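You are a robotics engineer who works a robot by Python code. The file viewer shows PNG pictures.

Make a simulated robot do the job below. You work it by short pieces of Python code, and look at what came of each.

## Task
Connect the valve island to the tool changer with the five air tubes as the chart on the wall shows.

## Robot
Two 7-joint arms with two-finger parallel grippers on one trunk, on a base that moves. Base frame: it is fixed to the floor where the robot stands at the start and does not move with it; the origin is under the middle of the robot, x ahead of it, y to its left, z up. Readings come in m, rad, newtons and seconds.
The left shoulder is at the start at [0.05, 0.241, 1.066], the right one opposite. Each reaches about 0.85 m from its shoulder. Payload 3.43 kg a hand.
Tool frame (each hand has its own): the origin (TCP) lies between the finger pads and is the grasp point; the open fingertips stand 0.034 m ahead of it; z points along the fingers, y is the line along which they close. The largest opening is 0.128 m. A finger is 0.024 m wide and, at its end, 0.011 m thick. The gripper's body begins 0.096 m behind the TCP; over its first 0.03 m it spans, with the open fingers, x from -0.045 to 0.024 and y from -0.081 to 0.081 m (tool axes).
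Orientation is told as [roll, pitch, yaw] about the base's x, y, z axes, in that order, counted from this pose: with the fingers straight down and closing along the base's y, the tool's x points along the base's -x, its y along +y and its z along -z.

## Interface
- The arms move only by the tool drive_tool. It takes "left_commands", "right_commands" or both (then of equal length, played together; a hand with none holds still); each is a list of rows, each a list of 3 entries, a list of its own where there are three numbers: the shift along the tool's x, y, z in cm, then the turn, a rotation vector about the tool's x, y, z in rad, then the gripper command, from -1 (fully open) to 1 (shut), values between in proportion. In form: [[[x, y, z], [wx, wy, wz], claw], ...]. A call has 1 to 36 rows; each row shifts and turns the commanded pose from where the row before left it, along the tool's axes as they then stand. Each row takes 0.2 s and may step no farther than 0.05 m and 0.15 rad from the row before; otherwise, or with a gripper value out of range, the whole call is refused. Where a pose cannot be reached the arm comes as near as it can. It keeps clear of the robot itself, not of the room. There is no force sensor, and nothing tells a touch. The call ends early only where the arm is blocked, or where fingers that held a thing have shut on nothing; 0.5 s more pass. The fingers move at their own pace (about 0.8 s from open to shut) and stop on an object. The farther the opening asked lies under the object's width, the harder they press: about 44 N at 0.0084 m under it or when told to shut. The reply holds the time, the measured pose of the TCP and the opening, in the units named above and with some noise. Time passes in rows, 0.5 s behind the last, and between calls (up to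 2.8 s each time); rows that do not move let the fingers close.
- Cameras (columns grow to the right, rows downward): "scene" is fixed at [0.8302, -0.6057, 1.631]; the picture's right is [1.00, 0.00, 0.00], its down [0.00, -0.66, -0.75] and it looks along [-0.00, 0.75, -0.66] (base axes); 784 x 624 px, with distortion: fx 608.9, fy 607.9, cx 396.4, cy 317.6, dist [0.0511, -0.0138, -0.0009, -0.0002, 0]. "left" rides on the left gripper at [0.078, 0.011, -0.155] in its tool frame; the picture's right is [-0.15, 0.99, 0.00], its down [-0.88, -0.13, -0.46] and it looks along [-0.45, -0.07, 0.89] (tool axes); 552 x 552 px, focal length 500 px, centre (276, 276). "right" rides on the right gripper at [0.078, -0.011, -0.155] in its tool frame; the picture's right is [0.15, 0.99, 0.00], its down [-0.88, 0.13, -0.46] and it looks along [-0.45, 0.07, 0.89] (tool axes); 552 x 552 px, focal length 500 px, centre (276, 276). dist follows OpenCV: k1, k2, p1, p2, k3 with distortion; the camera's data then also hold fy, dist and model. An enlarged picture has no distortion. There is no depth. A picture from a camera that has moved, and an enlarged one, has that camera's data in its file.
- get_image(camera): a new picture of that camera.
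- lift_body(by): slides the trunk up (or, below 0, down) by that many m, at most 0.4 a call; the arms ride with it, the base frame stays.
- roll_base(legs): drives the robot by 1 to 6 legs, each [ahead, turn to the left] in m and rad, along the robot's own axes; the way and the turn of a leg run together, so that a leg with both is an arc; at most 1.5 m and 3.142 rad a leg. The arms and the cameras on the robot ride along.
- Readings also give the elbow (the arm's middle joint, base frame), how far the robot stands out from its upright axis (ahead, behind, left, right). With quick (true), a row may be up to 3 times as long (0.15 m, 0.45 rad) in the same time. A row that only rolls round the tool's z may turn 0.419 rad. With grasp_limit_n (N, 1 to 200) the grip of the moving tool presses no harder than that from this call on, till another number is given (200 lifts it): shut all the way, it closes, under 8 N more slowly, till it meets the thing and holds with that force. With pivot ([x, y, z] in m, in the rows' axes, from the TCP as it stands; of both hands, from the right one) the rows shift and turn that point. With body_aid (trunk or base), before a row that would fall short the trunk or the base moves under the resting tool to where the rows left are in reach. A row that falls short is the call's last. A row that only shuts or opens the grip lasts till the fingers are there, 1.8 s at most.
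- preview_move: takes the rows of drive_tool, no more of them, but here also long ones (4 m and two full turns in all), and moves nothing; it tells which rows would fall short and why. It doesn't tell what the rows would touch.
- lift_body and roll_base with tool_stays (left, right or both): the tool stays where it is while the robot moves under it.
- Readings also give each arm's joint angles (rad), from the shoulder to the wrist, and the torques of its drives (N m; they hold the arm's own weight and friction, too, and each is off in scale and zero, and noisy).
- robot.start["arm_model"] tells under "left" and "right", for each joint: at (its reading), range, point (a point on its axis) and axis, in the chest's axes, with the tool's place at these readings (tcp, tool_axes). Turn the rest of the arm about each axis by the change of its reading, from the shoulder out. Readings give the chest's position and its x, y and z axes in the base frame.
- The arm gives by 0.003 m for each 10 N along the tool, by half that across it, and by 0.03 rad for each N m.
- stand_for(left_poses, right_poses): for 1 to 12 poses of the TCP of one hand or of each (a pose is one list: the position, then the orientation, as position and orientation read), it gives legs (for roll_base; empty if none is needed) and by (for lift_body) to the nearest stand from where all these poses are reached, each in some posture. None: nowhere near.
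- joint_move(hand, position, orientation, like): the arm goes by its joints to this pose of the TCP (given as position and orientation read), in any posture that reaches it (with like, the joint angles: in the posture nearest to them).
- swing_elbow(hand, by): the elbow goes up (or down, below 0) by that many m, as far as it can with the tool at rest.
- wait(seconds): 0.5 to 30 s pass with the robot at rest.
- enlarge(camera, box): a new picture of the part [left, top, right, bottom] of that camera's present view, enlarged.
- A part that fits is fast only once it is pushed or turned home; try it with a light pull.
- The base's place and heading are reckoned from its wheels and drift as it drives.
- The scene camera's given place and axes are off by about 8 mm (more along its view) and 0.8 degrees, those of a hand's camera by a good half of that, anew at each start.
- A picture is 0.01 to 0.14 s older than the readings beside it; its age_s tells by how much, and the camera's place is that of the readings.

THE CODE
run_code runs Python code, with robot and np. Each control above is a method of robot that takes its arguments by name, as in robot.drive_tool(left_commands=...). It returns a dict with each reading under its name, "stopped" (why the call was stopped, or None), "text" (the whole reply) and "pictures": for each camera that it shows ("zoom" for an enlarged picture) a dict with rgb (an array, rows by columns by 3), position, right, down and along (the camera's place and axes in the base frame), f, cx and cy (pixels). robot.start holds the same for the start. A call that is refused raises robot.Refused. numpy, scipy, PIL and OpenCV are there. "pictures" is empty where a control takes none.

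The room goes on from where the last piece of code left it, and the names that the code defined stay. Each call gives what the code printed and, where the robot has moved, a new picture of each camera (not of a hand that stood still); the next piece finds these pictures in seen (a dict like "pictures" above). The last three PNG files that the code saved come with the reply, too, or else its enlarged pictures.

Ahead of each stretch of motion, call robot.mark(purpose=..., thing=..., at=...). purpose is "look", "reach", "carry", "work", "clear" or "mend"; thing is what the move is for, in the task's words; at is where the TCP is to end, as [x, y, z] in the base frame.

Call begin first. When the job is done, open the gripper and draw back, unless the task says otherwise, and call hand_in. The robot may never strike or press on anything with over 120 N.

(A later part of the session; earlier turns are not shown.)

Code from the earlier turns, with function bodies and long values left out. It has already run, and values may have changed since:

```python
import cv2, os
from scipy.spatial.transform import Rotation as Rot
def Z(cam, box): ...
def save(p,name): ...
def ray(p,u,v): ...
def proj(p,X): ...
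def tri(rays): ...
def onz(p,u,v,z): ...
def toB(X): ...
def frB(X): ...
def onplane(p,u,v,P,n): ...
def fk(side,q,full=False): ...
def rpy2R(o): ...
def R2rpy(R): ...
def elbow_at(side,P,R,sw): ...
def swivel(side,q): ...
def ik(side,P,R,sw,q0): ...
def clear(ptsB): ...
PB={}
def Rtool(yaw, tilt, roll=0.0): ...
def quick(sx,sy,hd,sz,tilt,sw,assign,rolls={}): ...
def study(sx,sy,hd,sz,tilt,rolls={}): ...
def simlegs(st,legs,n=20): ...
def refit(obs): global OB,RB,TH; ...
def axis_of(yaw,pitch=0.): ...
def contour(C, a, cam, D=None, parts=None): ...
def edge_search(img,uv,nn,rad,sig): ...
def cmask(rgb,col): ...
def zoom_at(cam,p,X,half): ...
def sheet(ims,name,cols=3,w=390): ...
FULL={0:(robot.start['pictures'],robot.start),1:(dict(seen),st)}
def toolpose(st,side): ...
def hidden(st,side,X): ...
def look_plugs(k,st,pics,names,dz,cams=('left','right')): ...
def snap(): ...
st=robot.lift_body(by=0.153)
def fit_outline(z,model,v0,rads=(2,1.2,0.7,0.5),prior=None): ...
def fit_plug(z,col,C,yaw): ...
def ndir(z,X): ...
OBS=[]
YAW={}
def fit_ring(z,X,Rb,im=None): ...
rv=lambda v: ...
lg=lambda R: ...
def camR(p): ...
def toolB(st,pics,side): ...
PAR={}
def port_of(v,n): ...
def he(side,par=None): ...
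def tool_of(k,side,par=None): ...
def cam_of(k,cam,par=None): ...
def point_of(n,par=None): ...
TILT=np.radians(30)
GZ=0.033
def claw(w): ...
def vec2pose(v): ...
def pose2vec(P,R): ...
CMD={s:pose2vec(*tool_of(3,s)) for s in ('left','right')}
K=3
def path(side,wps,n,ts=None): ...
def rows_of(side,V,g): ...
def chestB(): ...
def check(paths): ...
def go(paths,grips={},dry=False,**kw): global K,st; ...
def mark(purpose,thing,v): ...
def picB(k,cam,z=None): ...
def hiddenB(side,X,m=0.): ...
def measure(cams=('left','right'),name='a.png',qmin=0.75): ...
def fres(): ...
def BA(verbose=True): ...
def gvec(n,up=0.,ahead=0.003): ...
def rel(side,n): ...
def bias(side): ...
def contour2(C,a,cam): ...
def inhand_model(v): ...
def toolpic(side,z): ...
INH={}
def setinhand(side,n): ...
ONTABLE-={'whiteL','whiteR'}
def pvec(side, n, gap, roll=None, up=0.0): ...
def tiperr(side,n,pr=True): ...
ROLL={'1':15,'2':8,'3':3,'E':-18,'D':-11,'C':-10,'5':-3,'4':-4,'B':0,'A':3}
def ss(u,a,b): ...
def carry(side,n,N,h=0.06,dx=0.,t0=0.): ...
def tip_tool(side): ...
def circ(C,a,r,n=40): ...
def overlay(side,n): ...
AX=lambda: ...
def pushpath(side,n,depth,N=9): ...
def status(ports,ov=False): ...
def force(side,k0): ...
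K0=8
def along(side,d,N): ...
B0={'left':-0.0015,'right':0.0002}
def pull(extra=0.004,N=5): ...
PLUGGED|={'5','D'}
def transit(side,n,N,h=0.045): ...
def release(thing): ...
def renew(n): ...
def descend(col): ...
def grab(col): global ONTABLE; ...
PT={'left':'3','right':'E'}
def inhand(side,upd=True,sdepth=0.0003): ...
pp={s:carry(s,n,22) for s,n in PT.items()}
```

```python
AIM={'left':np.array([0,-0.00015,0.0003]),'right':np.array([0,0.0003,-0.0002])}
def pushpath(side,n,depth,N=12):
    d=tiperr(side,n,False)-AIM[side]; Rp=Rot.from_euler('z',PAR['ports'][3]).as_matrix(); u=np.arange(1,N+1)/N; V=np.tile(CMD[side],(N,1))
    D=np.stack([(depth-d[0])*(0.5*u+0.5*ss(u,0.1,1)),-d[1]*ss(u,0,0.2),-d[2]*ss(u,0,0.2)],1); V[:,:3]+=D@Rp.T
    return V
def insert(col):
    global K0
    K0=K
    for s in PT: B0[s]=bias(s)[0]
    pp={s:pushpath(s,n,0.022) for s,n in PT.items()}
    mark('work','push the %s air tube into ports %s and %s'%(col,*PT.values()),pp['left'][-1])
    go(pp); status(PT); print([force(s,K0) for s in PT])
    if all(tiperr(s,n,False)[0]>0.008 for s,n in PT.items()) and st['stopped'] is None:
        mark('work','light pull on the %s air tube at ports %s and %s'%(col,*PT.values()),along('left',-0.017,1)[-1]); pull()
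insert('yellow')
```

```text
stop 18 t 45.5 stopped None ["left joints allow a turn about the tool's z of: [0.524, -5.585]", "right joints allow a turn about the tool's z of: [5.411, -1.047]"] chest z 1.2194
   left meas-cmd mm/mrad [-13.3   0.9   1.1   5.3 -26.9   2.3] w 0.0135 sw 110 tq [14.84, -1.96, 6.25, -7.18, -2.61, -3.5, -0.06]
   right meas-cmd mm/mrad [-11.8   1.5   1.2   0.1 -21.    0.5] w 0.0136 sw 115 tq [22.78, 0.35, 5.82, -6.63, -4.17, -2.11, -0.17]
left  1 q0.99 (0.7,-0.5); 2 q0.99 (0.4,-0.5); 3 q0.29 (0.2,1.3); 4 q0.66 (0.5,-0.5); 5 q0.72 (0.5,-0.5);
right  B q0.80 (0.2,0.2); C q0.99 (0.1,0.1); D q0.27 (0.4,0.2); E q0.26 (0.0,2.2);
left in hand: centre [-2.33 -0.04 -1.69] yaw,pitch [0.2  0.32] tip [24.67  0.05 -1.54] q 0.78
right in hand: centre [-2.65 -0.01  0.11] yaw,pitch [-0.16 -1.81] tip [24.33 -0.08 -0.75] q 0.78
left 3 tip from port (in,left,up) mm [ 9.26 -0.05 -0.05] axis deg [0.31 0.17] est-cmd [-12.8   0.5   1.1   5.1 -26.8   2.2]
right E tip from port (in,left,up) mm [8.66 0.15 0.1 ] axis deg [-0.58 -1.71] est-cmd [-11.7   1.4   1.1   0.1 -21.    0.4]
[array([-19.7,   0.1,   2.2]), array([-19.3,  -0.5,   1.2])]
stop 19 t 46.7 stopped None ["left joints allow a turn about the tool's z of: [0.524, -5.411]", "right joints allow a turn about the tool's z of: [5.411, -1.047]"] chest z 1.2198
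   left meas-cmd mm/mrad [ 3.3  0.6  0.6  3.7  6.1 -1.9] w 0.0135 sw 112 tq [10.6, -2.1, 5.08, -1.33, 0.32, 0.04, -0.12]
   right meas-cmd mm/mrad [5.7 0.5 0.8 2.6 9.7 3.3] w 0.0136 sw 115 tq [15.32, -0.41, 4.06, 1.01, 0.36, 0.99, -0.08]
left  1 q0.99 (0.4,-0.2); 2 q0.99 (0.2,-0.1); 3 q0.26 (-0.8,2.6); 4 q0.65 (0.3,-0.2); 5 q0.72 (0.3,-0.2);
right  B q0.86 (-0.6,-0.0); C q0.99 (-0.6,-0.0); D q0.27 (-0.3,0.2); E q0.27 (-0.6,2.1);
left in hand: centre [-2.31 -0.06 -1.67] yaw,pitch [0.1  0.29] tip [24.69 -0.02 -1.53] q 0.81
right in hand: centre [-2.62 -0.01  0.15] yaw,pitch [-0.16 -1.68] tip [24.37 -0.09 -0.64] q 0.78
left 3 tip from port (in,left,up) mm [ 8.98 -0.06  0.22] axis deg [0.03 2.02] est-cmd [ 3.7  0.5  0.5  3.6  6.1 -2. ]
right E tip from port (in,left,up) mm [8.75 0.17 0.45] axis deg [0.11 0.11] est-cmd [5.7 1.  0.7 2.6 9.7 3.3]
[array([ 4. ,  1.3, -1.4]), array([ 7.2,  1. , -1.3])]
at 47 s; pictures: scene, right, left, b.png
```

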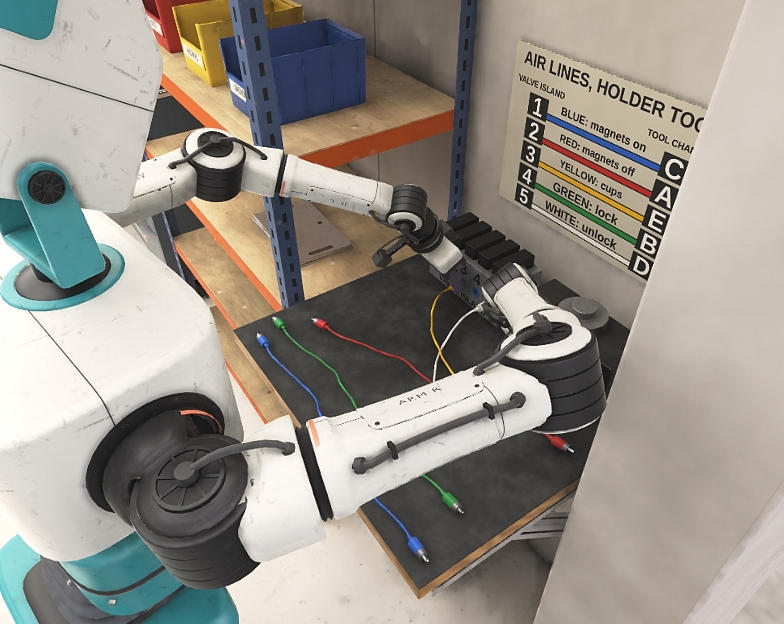

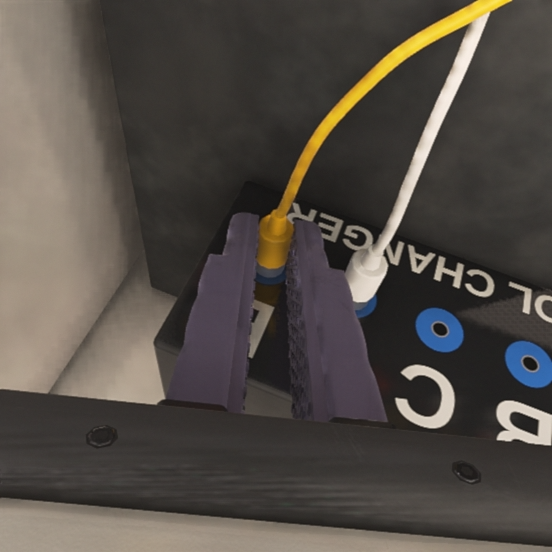

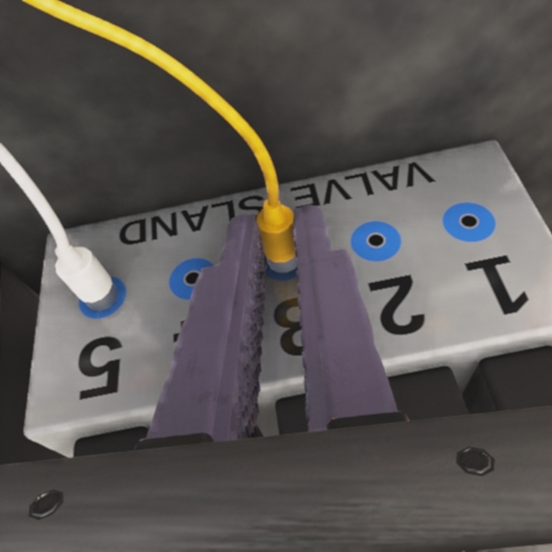

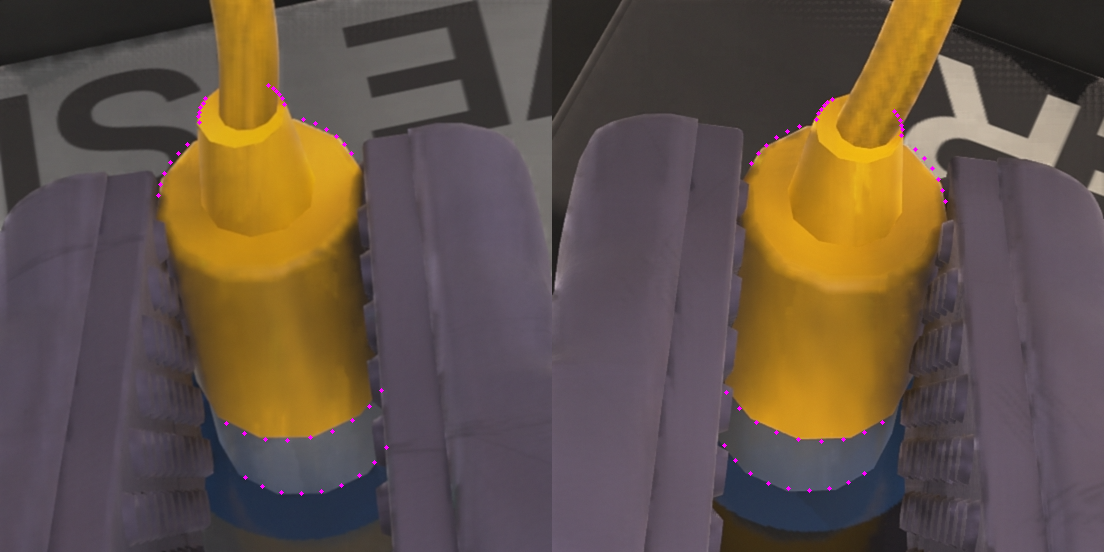

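```python
def seatpic(cam,n,half=0.016,gam=0.7):
    z=zoom_at(cam,picB(K,cam),point_of(n)-0.008*AX(),half)
    if z is None: return np.zeros((552,552,3),np.uint8)
    z=picB(K,cam,z); s=3 if cam=='scene' else 1.5
    im=cv2.resize((255*(z['rgb']/255.)**gam).astype(np.uint8),None,fx=s,fy=s,interpolation=cv2.INTER_CUBIC); a=AX();X=point_of(n)
    for Y,c in ((circ(X,a,0.007,30),(255,0,0)),(circ(X-0.008*a,a,0.0075,30),(255,0,255)),(circ(X,a,0.01056,40),(0,255,0))):
        for u in (proj(z,Y)+0.5)*s-0.5: cv2.circle(im,(int(round(u[0])),int(round(u[1]))),1,c,-1)
    c=np.clip((proj(z,X-0.008*a)*s).astype(int),276,np.array(im.shape[1::-1])-276)
    return im[c[1]-276:c[1]+276,c[0]-276:c[0]+276]
sheet([seatpic('left','3'),seatpic('right','E'),seatpic('left','5'),seatpic('right','D')],'a.png',2,552)
sheet([seatpic('scene','3'),seatpic('scene','5')],'b.png',2,552)
```

```text
at 47 s; pictures: a.png, b.png
```

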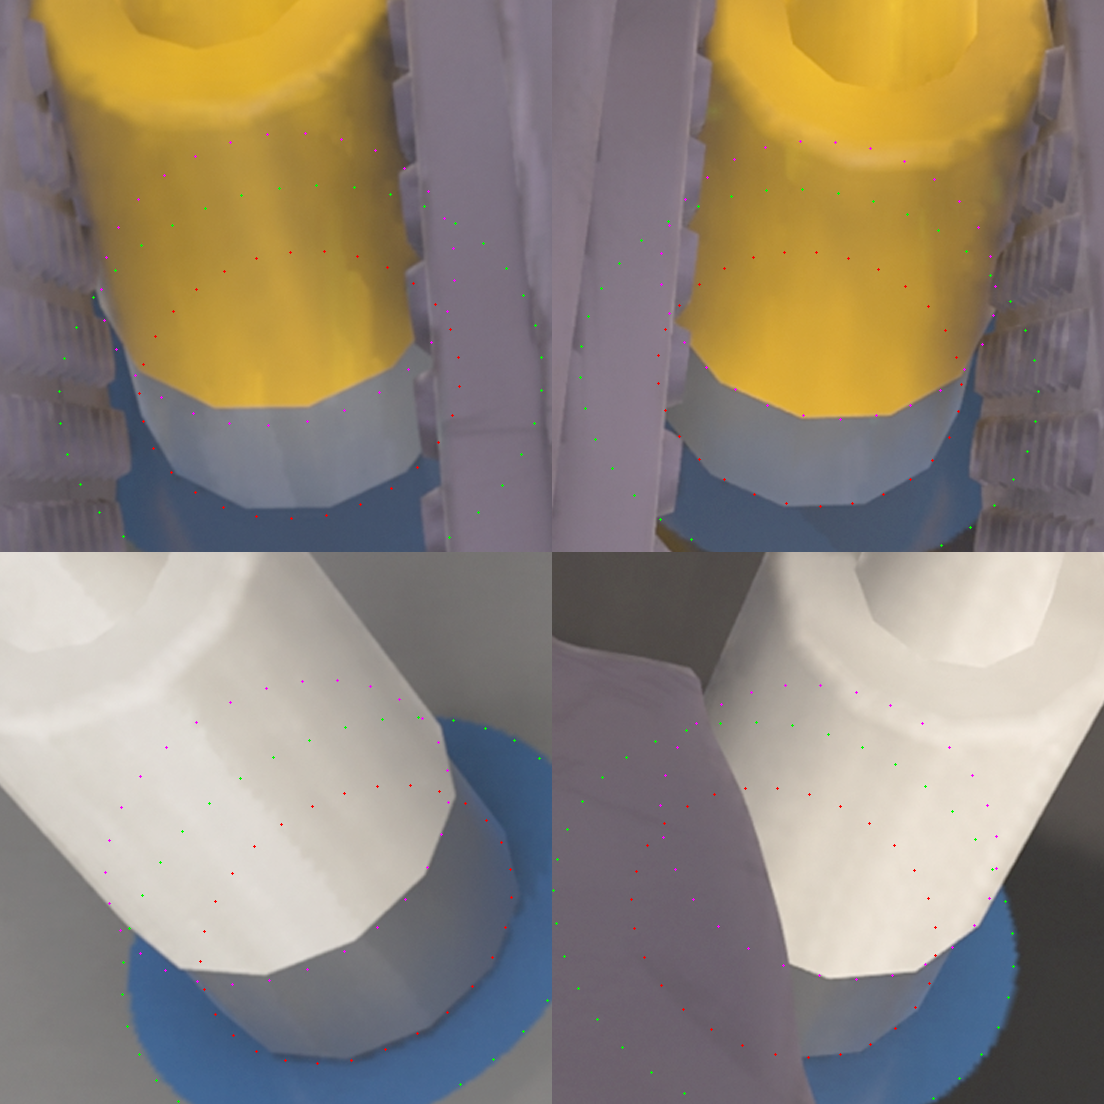

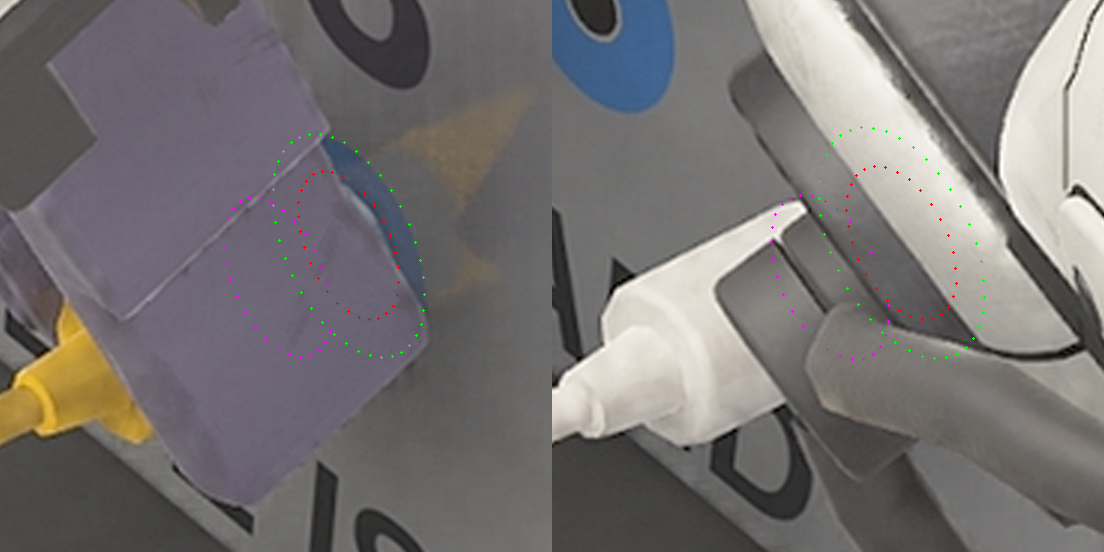

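```python
PLUGGED|={'3','E'}
release('yellow air tube')
measure(name=None); BA(False)
sheet([seatpic('left','3'),seatpic('right','E')],'a.png',2,552)
def seatfit(cam,n):
    a0=AX(); C0=point_of(n)-0.018*a0; z=zoom_at(cam,picB(K,cam),C0,0.026)
    if z is None: print(cam,n,'not seen'); return None
    z=picB(K,cam,z); o=z['position']
    def model(v):
        a=axis_of(PAR['ports'][3]+v[1],v[2]); return contour2(point_of(n)-v[0]*a0-0.018*a,a,o)
    v,q,*_=fit_outline(z,model,[0,0,0],rads=(1.5,1,0.6,0.4),prior=lambda v:[v[1],v[2]])
    print(cam,n,'gap %.2f mm yaw %.1f pitch %.1f q %.2f'%(v[0]*1000,*np.degrees(v[1:]),q))
    im=z['rgb'].copy()
    for u in proj(z,model([0,0,0])[0]): cv2.circle(im,(int(round(u[0])),int(round(u[1]))),1,(255,0,255),-1)
    return im
sheet([seatfit(*a) for a in (('left','3'),('right','E'),('left','5'))],'b.png',3,400)
pp={'left':transit('left','redL',23),'right':transit('right','redR',23)}
go(pp,dry=True)
```

```text
stop 20 t 47.5 stopped None ["left joints allow a turn about the tool's z of: [0.524, -5.411]", "right joints allow a turn about the tool's z of: [5.411, -1.047]"] chest z 1.2195
   left meas-cmd mm/mrad [-0.7 -0.9  2.5  1.9 -2.   3.8] w 0.0265 sw 112 tq [10.3, -1.21, 4.65, -2.61, -0.21, -0.16, -0.1]
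   right meas-cmd mm/mrad [ 1.7  0.2 -0.2  6.9 -2.1  2.7] w 0.0262 sw 115 tq [16.3, -0.97, 4.89, -1.45, -0.58, 0.22, -0.18]
left  1 q0.99 (0.9,0.2); 2 q0.79 (0.5,0.2); 3 q0.72 (0.3,0.2); 5 q0.72 (0.1,0.2);
right  B q0.99 (-0.2,-0.5); C q0.99 (-0.1,-0.4); E q0.70 (0.0,-0.3);
left 3 gap 0.85 mm yaw 0.7 pitch 0.2 q 0.83
right E gap 0.30 mm yaw -0.5 pitch -1.5 q 0.82
left 5 gap 0.65 mm yaw -0.9 pitch -0.4 q 0.74
left arm axis clearance 0.090 (row 6) hand 0.089 reach 0.565
right arm axis clearance 0.093 (row 1) hand 0.042 reach 0.533
hand-hand 0.083
max step [(np.float64(1.97), np.float64(0.147)), (np.float64(1.29), np.float64(0.109))]
every row is in reach
at 48 s; pictures: scene, right, left, a.png, b.png
```

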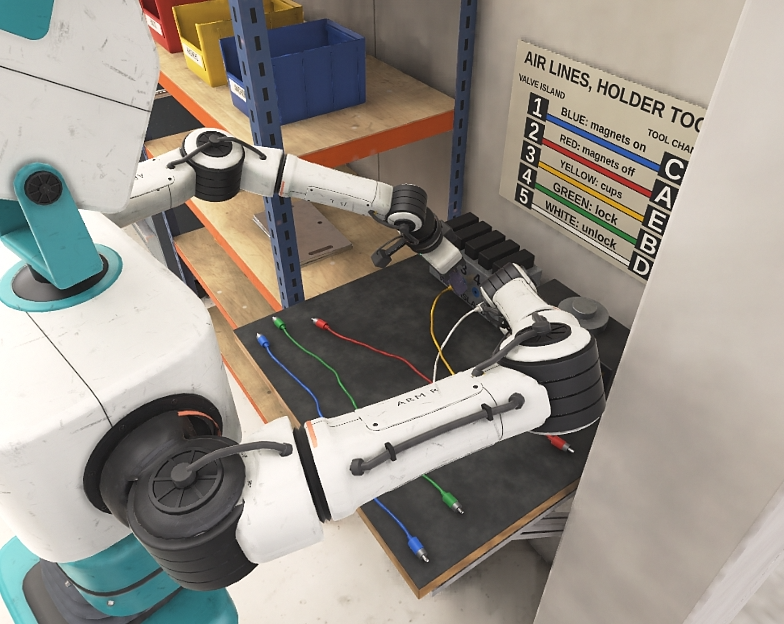

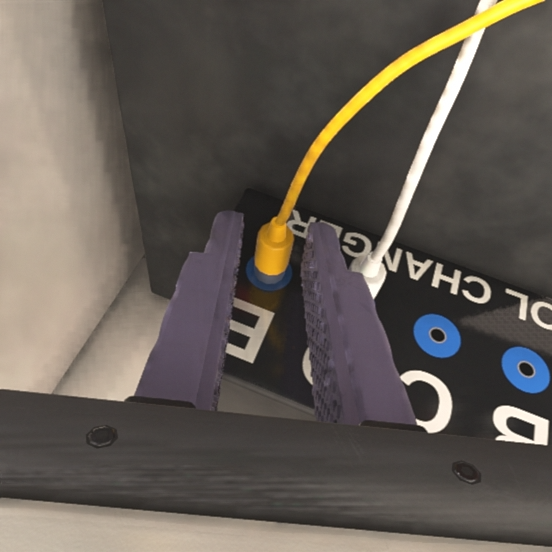

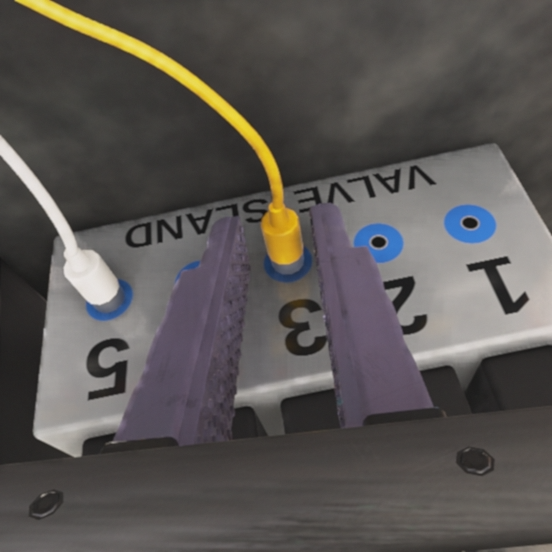

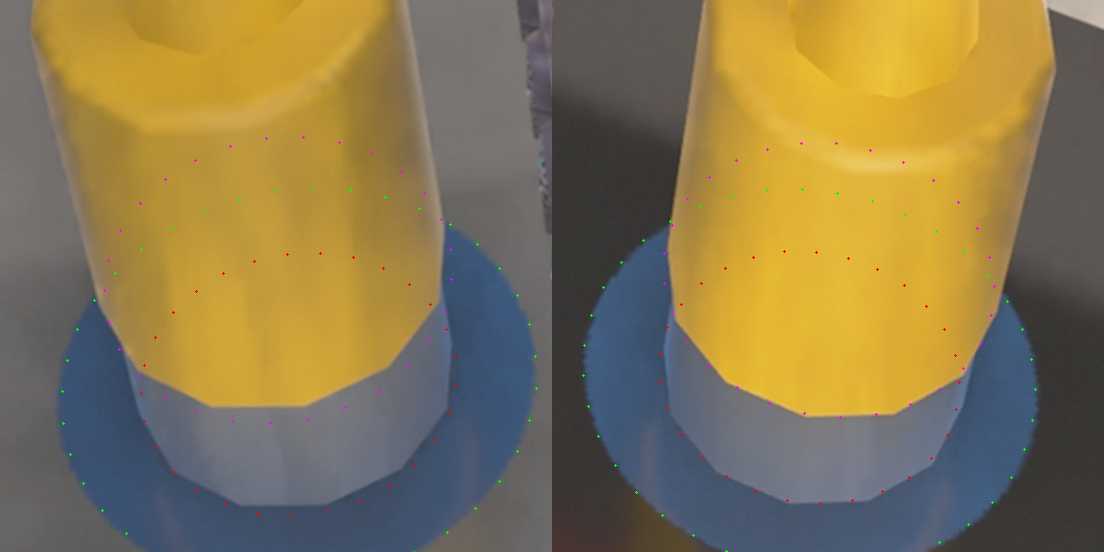

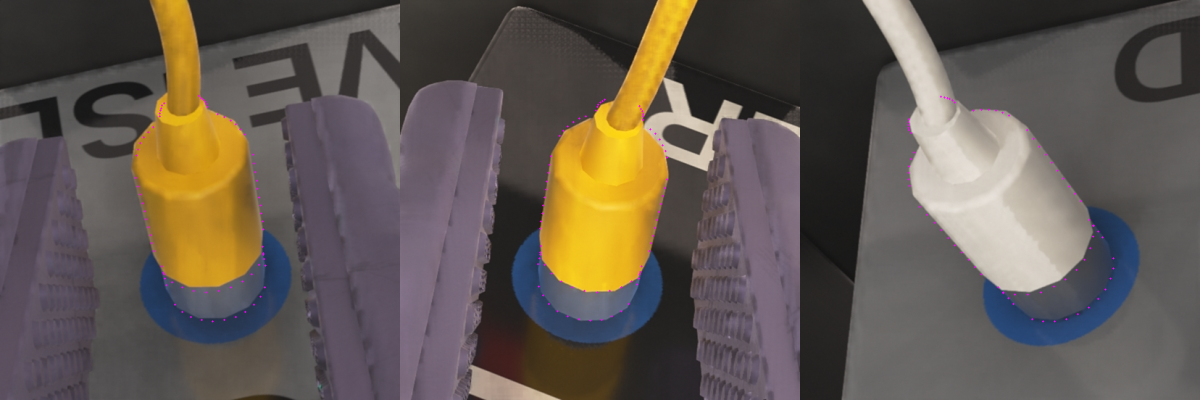

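```python
mark('reach','red air tube, both ends',gvec('redL'))
go(pp)
measure(); renew('redL'); renew('redR'); BA(2)
rel('left','redL');rel('right','redR')
```

```text
stop 21 t 52.4 stopped None ["left joints allow a turn about the tool's z of: [2.618, -3.316]", "right joints allow a turn about the tool's z of: [3.84, -2.094]"] chest z 1.2195
   left meas-cmd mm/mrad [ 0.6  0.6  1.2  0.3  3.2 -0.4] w 0.0265 sw 116 tq [8.98, -1.26, 4.79, -1.44, -0.13, 0.4, -0.08]
   right meas-cmd mm/mrad [ 1.4  1.   0.8  5.9 -0.7 -2.4] w 0.0262 sw 112 tq [16.32, -0.29, 3.84, -0.36, -0.57, 0.32, -0.08]
left  blueL q0.65 (0.4,0.3) yaw 89.5 sc 1.001; greenL q0.39 (0.5,0.3) yaw 93.6 sc 0.995; redL q0.94 (-0.2,0.1) yaw 107.9 sc 0.988;
right  redR q0.95 (-0.0,-0.1) yaw -77.8 sc 0.991;
heleft [ 0.42 -0.16  2.96 -1.61 -4.32  1.26] +- [0.35 0.22 0.45 1.05 0.99 0.51]
heright [ 6.24  1.19 -8.06  3.86 -5.61 12.11] +- [0.43 0.25 0.47 1.38 1.11 0.5 ]
ports [ 417.2  -103.15  894.3    -9.23   40.08   50.02] +- [0.27 0.21 0.51 0.59 0.04 0.1 ]
zp [856.4] +- [0.59]
fing [11.92  0.76 33.89] +- [0.32 0.09 0.36]
(21, 'left') rms 0.00 1 [-0. -0. -0. -0.  0.  0.]
(21, 'right') rms 0.00 1 [ 0. -0.  0. -0. -0.  0.]
left redL plug from grasp point (ahead,left,up) mm [ -3.39   0.46 -27.89] hand yaw 108.02 est-cmd [ 0.6  0.6  1.2  0.3  3.2 -0.4]
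right redR plug from grasp point (ahead,left,up) mm [ -2.38  -1.6  -27.68] hand yaw -77.56 est-cmd [ 1.4  1.   0.8  5.9 -0.7 -2.4]
at 52 s; pictures: scene, right, left, a.png
```

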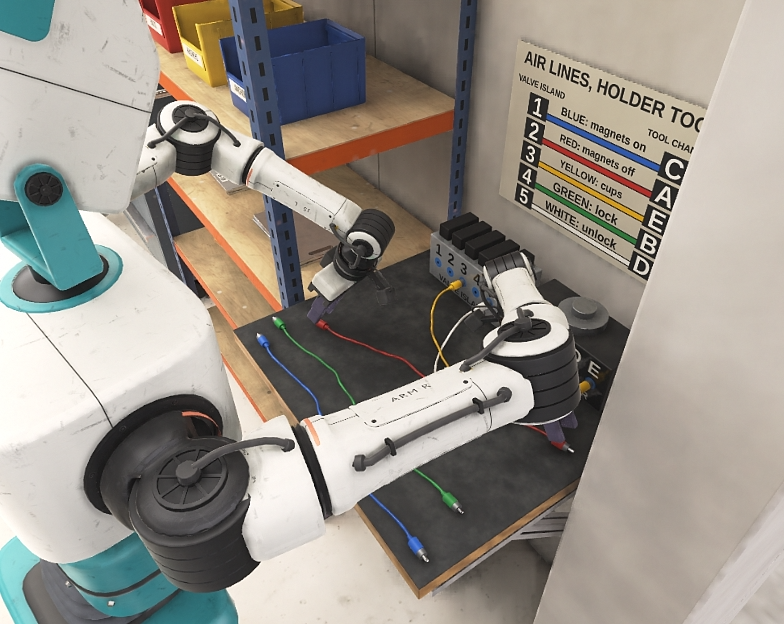

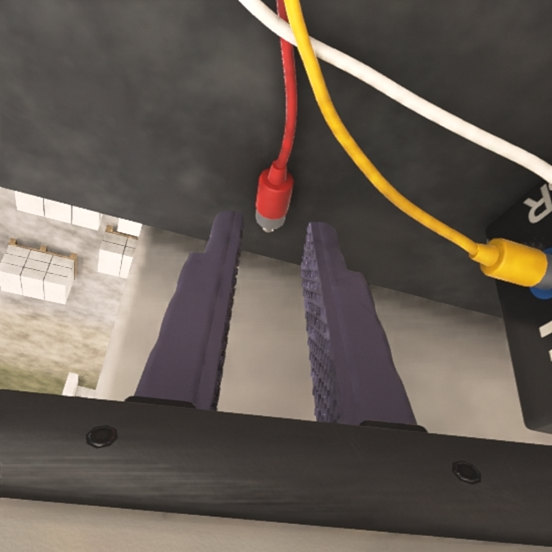

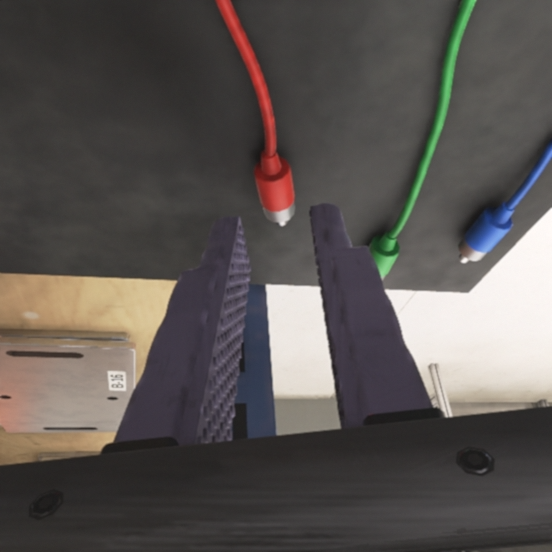

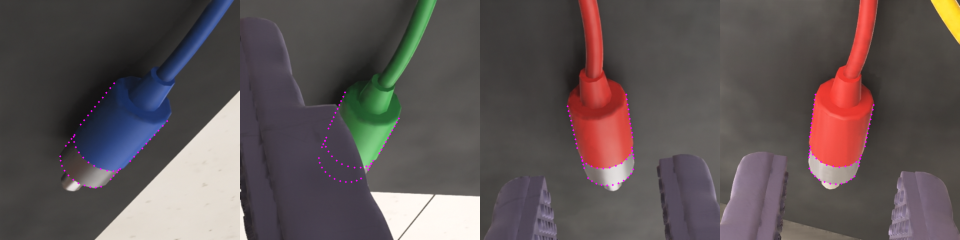

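```python
OBS[:]=[(o[0],o[1],o[2][:4])+tuple(o[3:]) if o[2] in('redL21','redR21') else o for o in OBS]; BA(False)
descend('red')
def relv(side,n):
    v=pose2vec(*tool_of(K,side)); return (point_of(n)-v[:3])@Rot.from_euler('z',v[3]).as_matrix()
def okgrasp(col): return all(abs(d[0]+0.003)<0.0015 and abs(d[1])<0.002 and -0.0024<d[2] for d in (relv('left',col+'L'),relv('right',col+'R')))
assert okgrasp('red')
grab('red')
def drawout(side,e,N):
    a=CMD[side]; u=np.arange(1,N+1)/N; d=np.array(e)-a; V=a+np.outer(ss(u,0.06,1),d)
    V[:,2]=a[2]+0.018*ss(u,0,0.25)+(d[2]-0.018)*ss(u,0.35,1); return V
pp={'left':drawout('left',[0.125,-0.082,0.915,np.radians(88),TILT,0],13),'right':drawout('right',[0.115,-0.562,0.915,np.radians(-82),TILT,0],13)}
rear=lambda V: V[:,:3]-0.021*np.stack([np.cos(V[:,3]),np.sin(V[:,3]),0*V[:,3]],1)
print(np.linalg.norm(rear(pp['left'])-rear(pp['right']),axis=1))
go(pp,dry=True)
```

```text
stop 22 t 53.7 stopped None ["left joints allow a turn about the tool's z of: [2.618, -3.316]", "right joints allow a turn about the tool's z of: [3.84, -2.094]"] chest z 1.2195
   left meas-cmd mm/mrad [ 0.6  0.1  1.4 -1.2  2.8 -1.6] w 0.0265 sw 116 tq [9.19, -0.9, 4.78, -1.12, -0.14, 0.35, -0.01]
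   right meas-cmd mm/mrad [ 1.7  0.2  1.   0.7  1.9 -4. ] w 0.0265 sw 112 tq [16.45, -0.48, 3.9, 0.0, -0.23, 0.24, -0.09]
code15:12: RuntimeWarning: invalid value encountered in arccos
  ph=np.arccos(r/d)
left  blueL q0.71 (0.5,0.3) yaw 89.6 sc 0.990; greenL q0.19 (8.2,-4.8) yaw 81.6 sc 1.060; redL q0.92 (-0.1,0.3) yaw 107.9 sc 0.985;
right  redR q0.92 (-0.3,0.8) yaw -77.9 sc 0.987;
heleft [ 0.39 -0.13  2.95 -1.68 -4.45  1.36] +- [0.35 0.21 0.45 1.05 0.99 0.5 ]
heright [ 6.22  1.2  -8.07  3.8  -5.66 12.2 ] +- [0.42 0.25 0.46 1.37 1.11 0.49]
ports [ 417.24 -103.17  894.36   -9.36   40.08   50.02] +- [0.26 0.21 0.51 0.56 0.04 0.1 ]
zp [856.56] +- [0.57]
fing [11.88  0.76 33.88] +- [0.32 0.09 0.36]
(22, 'left') rms 0.06 1 [-0.1 -0.2 -0.2 -0.   0.   0. ]
(22, 'right') rms 0.18 1 [ 0.1  0.5 -0.6  0.1 -0.   0. ]
left redL plug from grasp point (ahead,left,up) mm [-2.47 -0.11 -1.  ] hand yaw 107.91 est-cmd [ 0.5 -0.1  1.2 -1.2  2.8 -1.6]
right redR plug from grasp point (ahead,left,up) mm [-3.44 -0.31 -0.34] hand yaw -78.20 est-cmd [ 1.8  0.6  0.4  0.7  1.9 -4. ]
left in hand: centre [-2.18 -0.06 -0.62] yaw,pitch [-0.09 -1.23] tip [24.82 -0.1  -1.2 ] q 0.83
right in hand: centre [-3.17 -0.3   0.02] yaw,pitch [ 0.33 -1.42] tip [23.82 -0.14 -0.65] q 0.85
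stop 23 t 54.4 stopped None ["left joints allow a turn about the tool's z of: [2.618, -3.316]", "right joints allow a turn about the tool's z of: [3.84, -2.094]"] chest z 1.2195
   left meas-cmd mm/mrad [ 0.5  0.1  1.3 -1.1  1.6 -1.6] w 0.0134 sw 116 tq [9.05, -1.68, 4.78, -1.5, -0.1, 0.43, -0.02]
   right meas-cmd mm/mrad [ 1.6  0.4  0.9  0.8  1.8 -3.9] w 0.0130 sw 112 tq [16.81, -0.29, 3.73, -0.56, -0.51, 0.45, -0.13]
left in hand: centre [-2.16  0.01 -0.6 ] yaw,pitch [ 0.1  -1.25] tip [24.84  0.06 -1.19] q 0.74
right in hand: centre [-3.   -0.12  0.23] yaw,pitch [-0.07 -1.75] tip [23.99 -0.15 -0.59] q 0.76
[0.4518 0.4505 0.448  0.4448 0.4415 0.4386 0.4366 0.4355 0.4354 0.4361 0.4371 0.438  0.4384]
left arm axis clearance 0.102 (row 2) hand 0.080 reach 0.501
right arm axis clearance 0.102 (row 1) hand 0.040 reach 0.538
hand-hand 0.063
max step [(np.float64(0.8), np.float64(0.043)), (np.float64(2.41), np.float64(0.008))]
every row is in reach
at 54 s; pictures: scene, right, left, a.png
```

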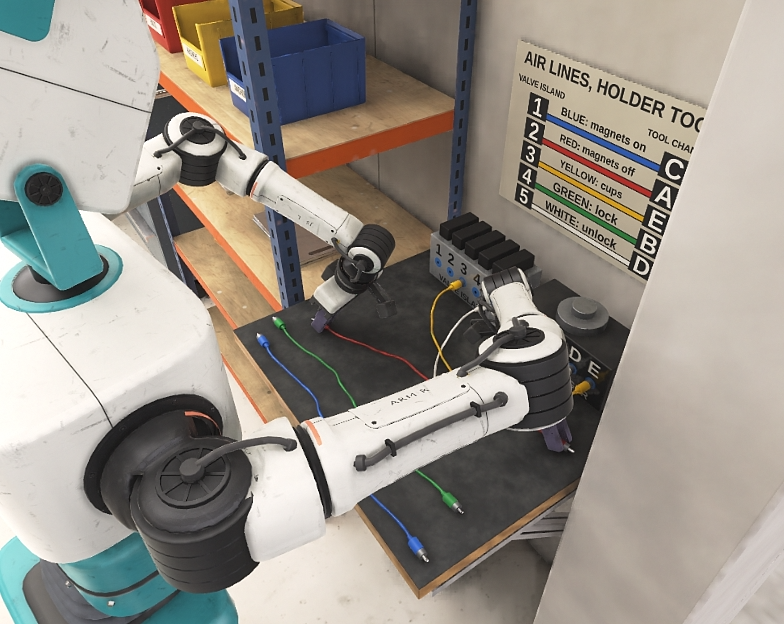

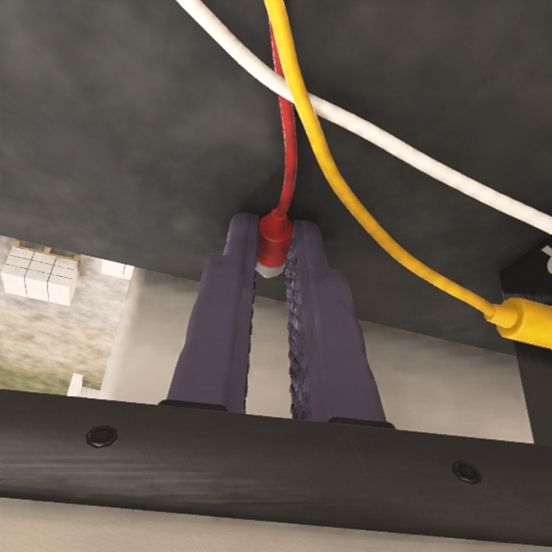

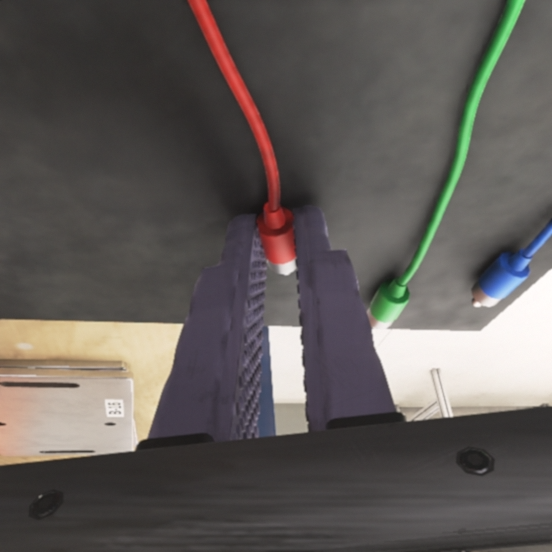

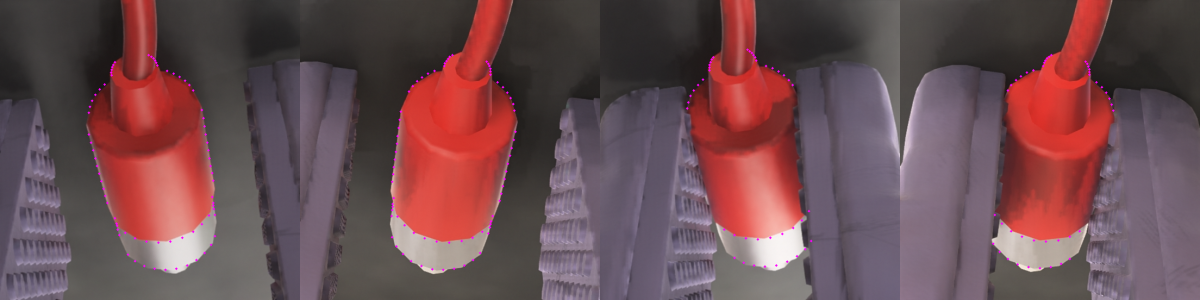

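```python
pp={'left':drawout('left',[0.13,-0.080,0.93,np.radians(88),TILT,0],13),'right':drawout('right',[0.12,-0.568,0.93,np.radians(-82),TILT,0],13)}
print(np.linalg.norm(rear(pp['left'])-rear(pp['right']),axis=1)); check(pp)
PT={'left':'2','right':'A'}; ROLL.update({'2':8,'A':4})
mark('carry','red air tube out from under the others, to valve island port 2 and tool changer port A',pvec('left','2',0.01))
go(pp)
save(Z('scene',[280,240,620,540]),'a.png')
for s in PT: inhand(s)
def carry2(side,n,N,h=0.012):
    a=CMD[side].copy(); e=pvec(side,n,0.010); u=np.arange(1,N+1)/N; V=np.tile(a,(N,1)); d=e-a
    V[:,0]+=d[0]*ss(u,0.0,0.95)
    V[:,1]+=d[1]*(0.08*ss(u,0.0,0.2)+0.92*ss(u,0.16,0.85))
    V[:,2]+=h*ss(u,0,0.25)+(d[2]-h)*ss(u,0.68,1)
    V[:,3]+=d[3]*ss(u,0.0,0.8); V[:,4]+=d[4]*ss(u,0.3,0.9); V[:,5]+=d[5]*ss(u,0.2,0.8)
    return V
pp={s:carry2(s,n,22) for s,n in PT.items()}
go(pp,dry=True)
```

```text
[0.4518 0.4507 0.4487 0.4461 0.4436 0.4417 0.4406 0.4406 0.4414 0.4429 0.4445 0.4459 0.4464]
left arm axis clearance 0.102 (row 3) hand 0.078 reach 0.501
right arm axis clearance 0.102 (row 1) hand 0.039 reach 0.538
hand-hand 0.067
stop 24 t 57.3 stopped None ["left joints allow a turn about the tool's z of: [2.443, -3.491]", "right joints allow a turn about the tool's z of: [3.142, -2.793]"] chest z 1.2194
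   left meas-cmd mm/mrad [-0.5  0.7  0.5 -0.2  4.4  2.1] w 0.0130 sw 117 tq [8.47, -1.14, 5.37, -1.76, -0.09, 0.51, 0.01]
   right meas-cmd mm/mrad [ 2.3  0.4  0.7  4.4 -1.6 -1.1] w 0.0131 sw 108 tq [13.11, -0.4, 4.71, -0.23, -0.12, 0.65, -0.18]
left in hand: centre [-2.16 -0.19 -0.58] yaw,pitch [ 0.01 -1.15] tip [24.84 -0.18 -1.12] q 0.73
right in hand: centre [-3.05 -0.16  0.17] yaw,pitch [-0.13 -1.93] tip [23.94 -0.22 -0.74] q 0.77
left arm axis clearance 0.078 (row 15) hand 0.079 reach 0.551
right arm axis clearance 0.130 (row 16) hand 0.093 reach 0.520
hand-hand 0.040
max step [(np.float64(1.76), np.float64(0.132)), (np.float64(2.5), np.float64(0.121))]
every row is in reach
at 57 s; pictures: scene, right, left, a.png
```

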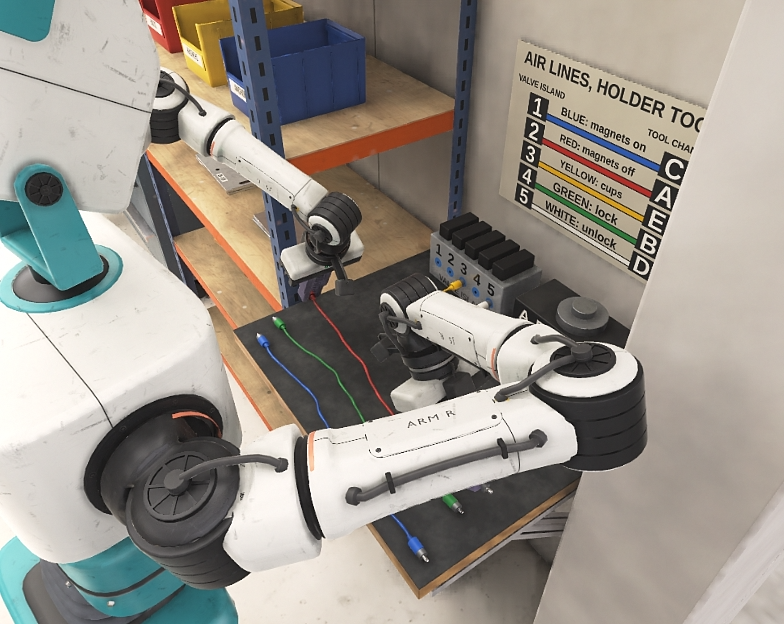

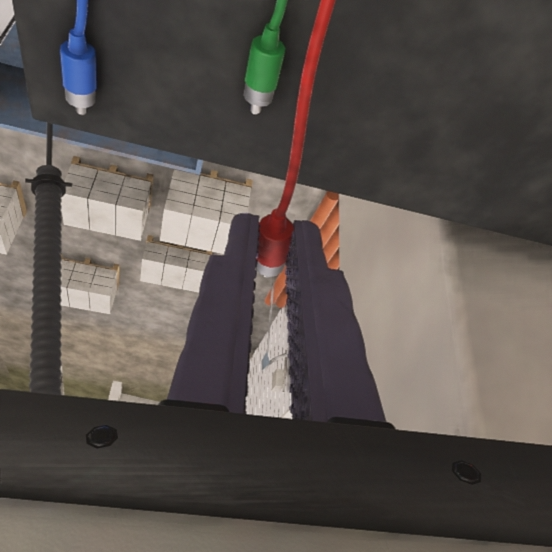

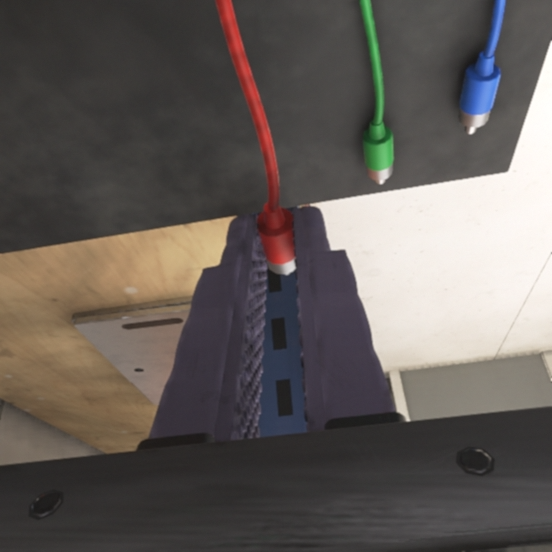

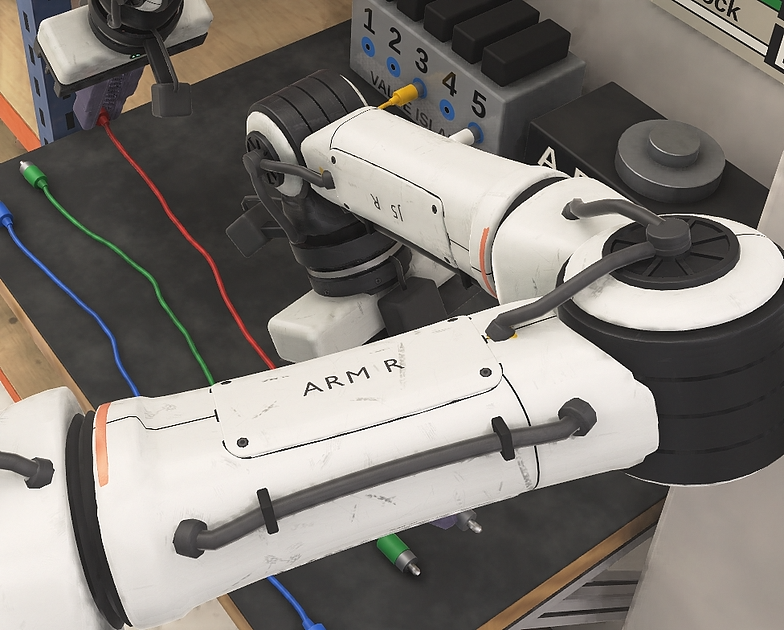

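```python
measure(name=None); BA(False)
def carry2(side,n,N,h=0.012):
    a=CMD[side].copy(); e=pvec(side,n,0.010); u=np.arange(1,N+1)/N; V=np.tile(a,(N,1)); d=e-a
    V[:,0]+=d[0]*ss(u,0.0,0.95)
    V[:,1]+=d[1]*(0.08*ss(u,0.0,0.2)+0.92*(ss(u,0.2,0.88) if side=='right' else ss(u,0.15,0.65)))
    V[:,2]+=h*ss(u,0,0.25)+(d[2]-h)*ss(u,0.68,1)
    V[:,3]+=d[3]*ss(u,0.0,0.78 if side=='right' else 0.9); V[:,4]+=d[4]*ss(u,0.3,0.9); V[:,5]+=d[5]*ss(u,0.2,0.7)
    return V
pp={s:carry2(s,n,22) for s,n in PT.items()}
import io,contextlib,re
def safe(pp,arm=0.08,hh=0.025):
    b=io.StringIO()
    with contextlib.redirect_stdout(b): go(pp,dry=True)
    t=b.getvalue(); print(t)
    return all(float(x)>=arm for x in re.findall(r'clearance ([\d.]+)',t)) and float(re.findall(r'hand-hand (-?[\d.]+)',t)[0])>=hh and 'every row is in reach' in t
assert safe(pp)
go(pp); status(PT,True)
```

```text
left  blueL q0.87 (0.7,-0.3) yaw 89.4 sc 0.993; greenL q0.78 (0.7,-0.4) yaw 93.3 sc 0.994;
right  blueR q0.89 (0.6,1.1) yaw -90.9 sc 1.012; greenR q0.94 (0.6,0.7) yaw -86.7 sc 1.007;
left arm axis clearance 0.084 (row 17) hand 0.079 reach 0.551
right arm axis clearance 0.127 (row 16) hand 0.085 reach 0.520
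hand-hand 0.039
max step [(np.float64(1.82), np.float64(0.118)), (np.float64(2.52), np.float64(0.124))]
every row is in reach

stop 25 t 62.0 stopped None ["left joints allow a turn about the tool's z of: [0.698, -5.76]", "right joints allow a turn about the tool's z of: [5.236, -1.222]"] chest z 1.2195
   left meas-cmd mm/mrad [ 0.4 -0.3  1.7  1.9 -1.   0.1] w 0.0128 sw 114 tq [10.43, -1.6, 5.01, -2.69, -0.37, -0.13, 0.01]
   right meas-cmd mm/mrad [3.2 0.5 1.1 1.6 2.7 5. ] w 0.0132 sw 110 tq [17.07, -0.16, 4.54, -0.54, -0.63, -0.23, -0.05]
left  1 q0.87 (-0.1,0.5); 2 q0.36 (-0.2,0.5); 3 q0.18 (-0.4,0.4); 4 q0.99 (-0.1,0.3); 5 q0.74 (-0.2,0.3);
right  4 q0.98 (0.0,0.2); 5 q0.72 (-0.2,0.2); A q0.38 (-0.1,0.2); B q0.97 (-0.3,0.2); C q0.99 (-0.2,0.2);
left in hand: centre [-2.27 -0.19 -0.72] yaw,pitch [ 0.08 -1.14] tip [24.73 -0.15 -1.26] q 0.74
right in hand: centre [-3.16 -0.03  0.03] yaw,pitch [-0.11 -1.79] tip [23.83 -0.07 -0.81] q 0.81
left 2 tip from port (in,left,up) mm [-9.96 -0.01  1.26] axis deg [ 0.15 -0.05] est-cmd [ 0.1 -0.1  1.4  2.1 -1.1 -0.2]
right A tip from port (in,left,up) mm [-6.77  0.81  0.83] axis deg [0.04 0.29] est-cmd [3.3 0.6 0.8 1.5 2.7 4.9]
at 62 s; pictures: scene, right, left, b.png
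```

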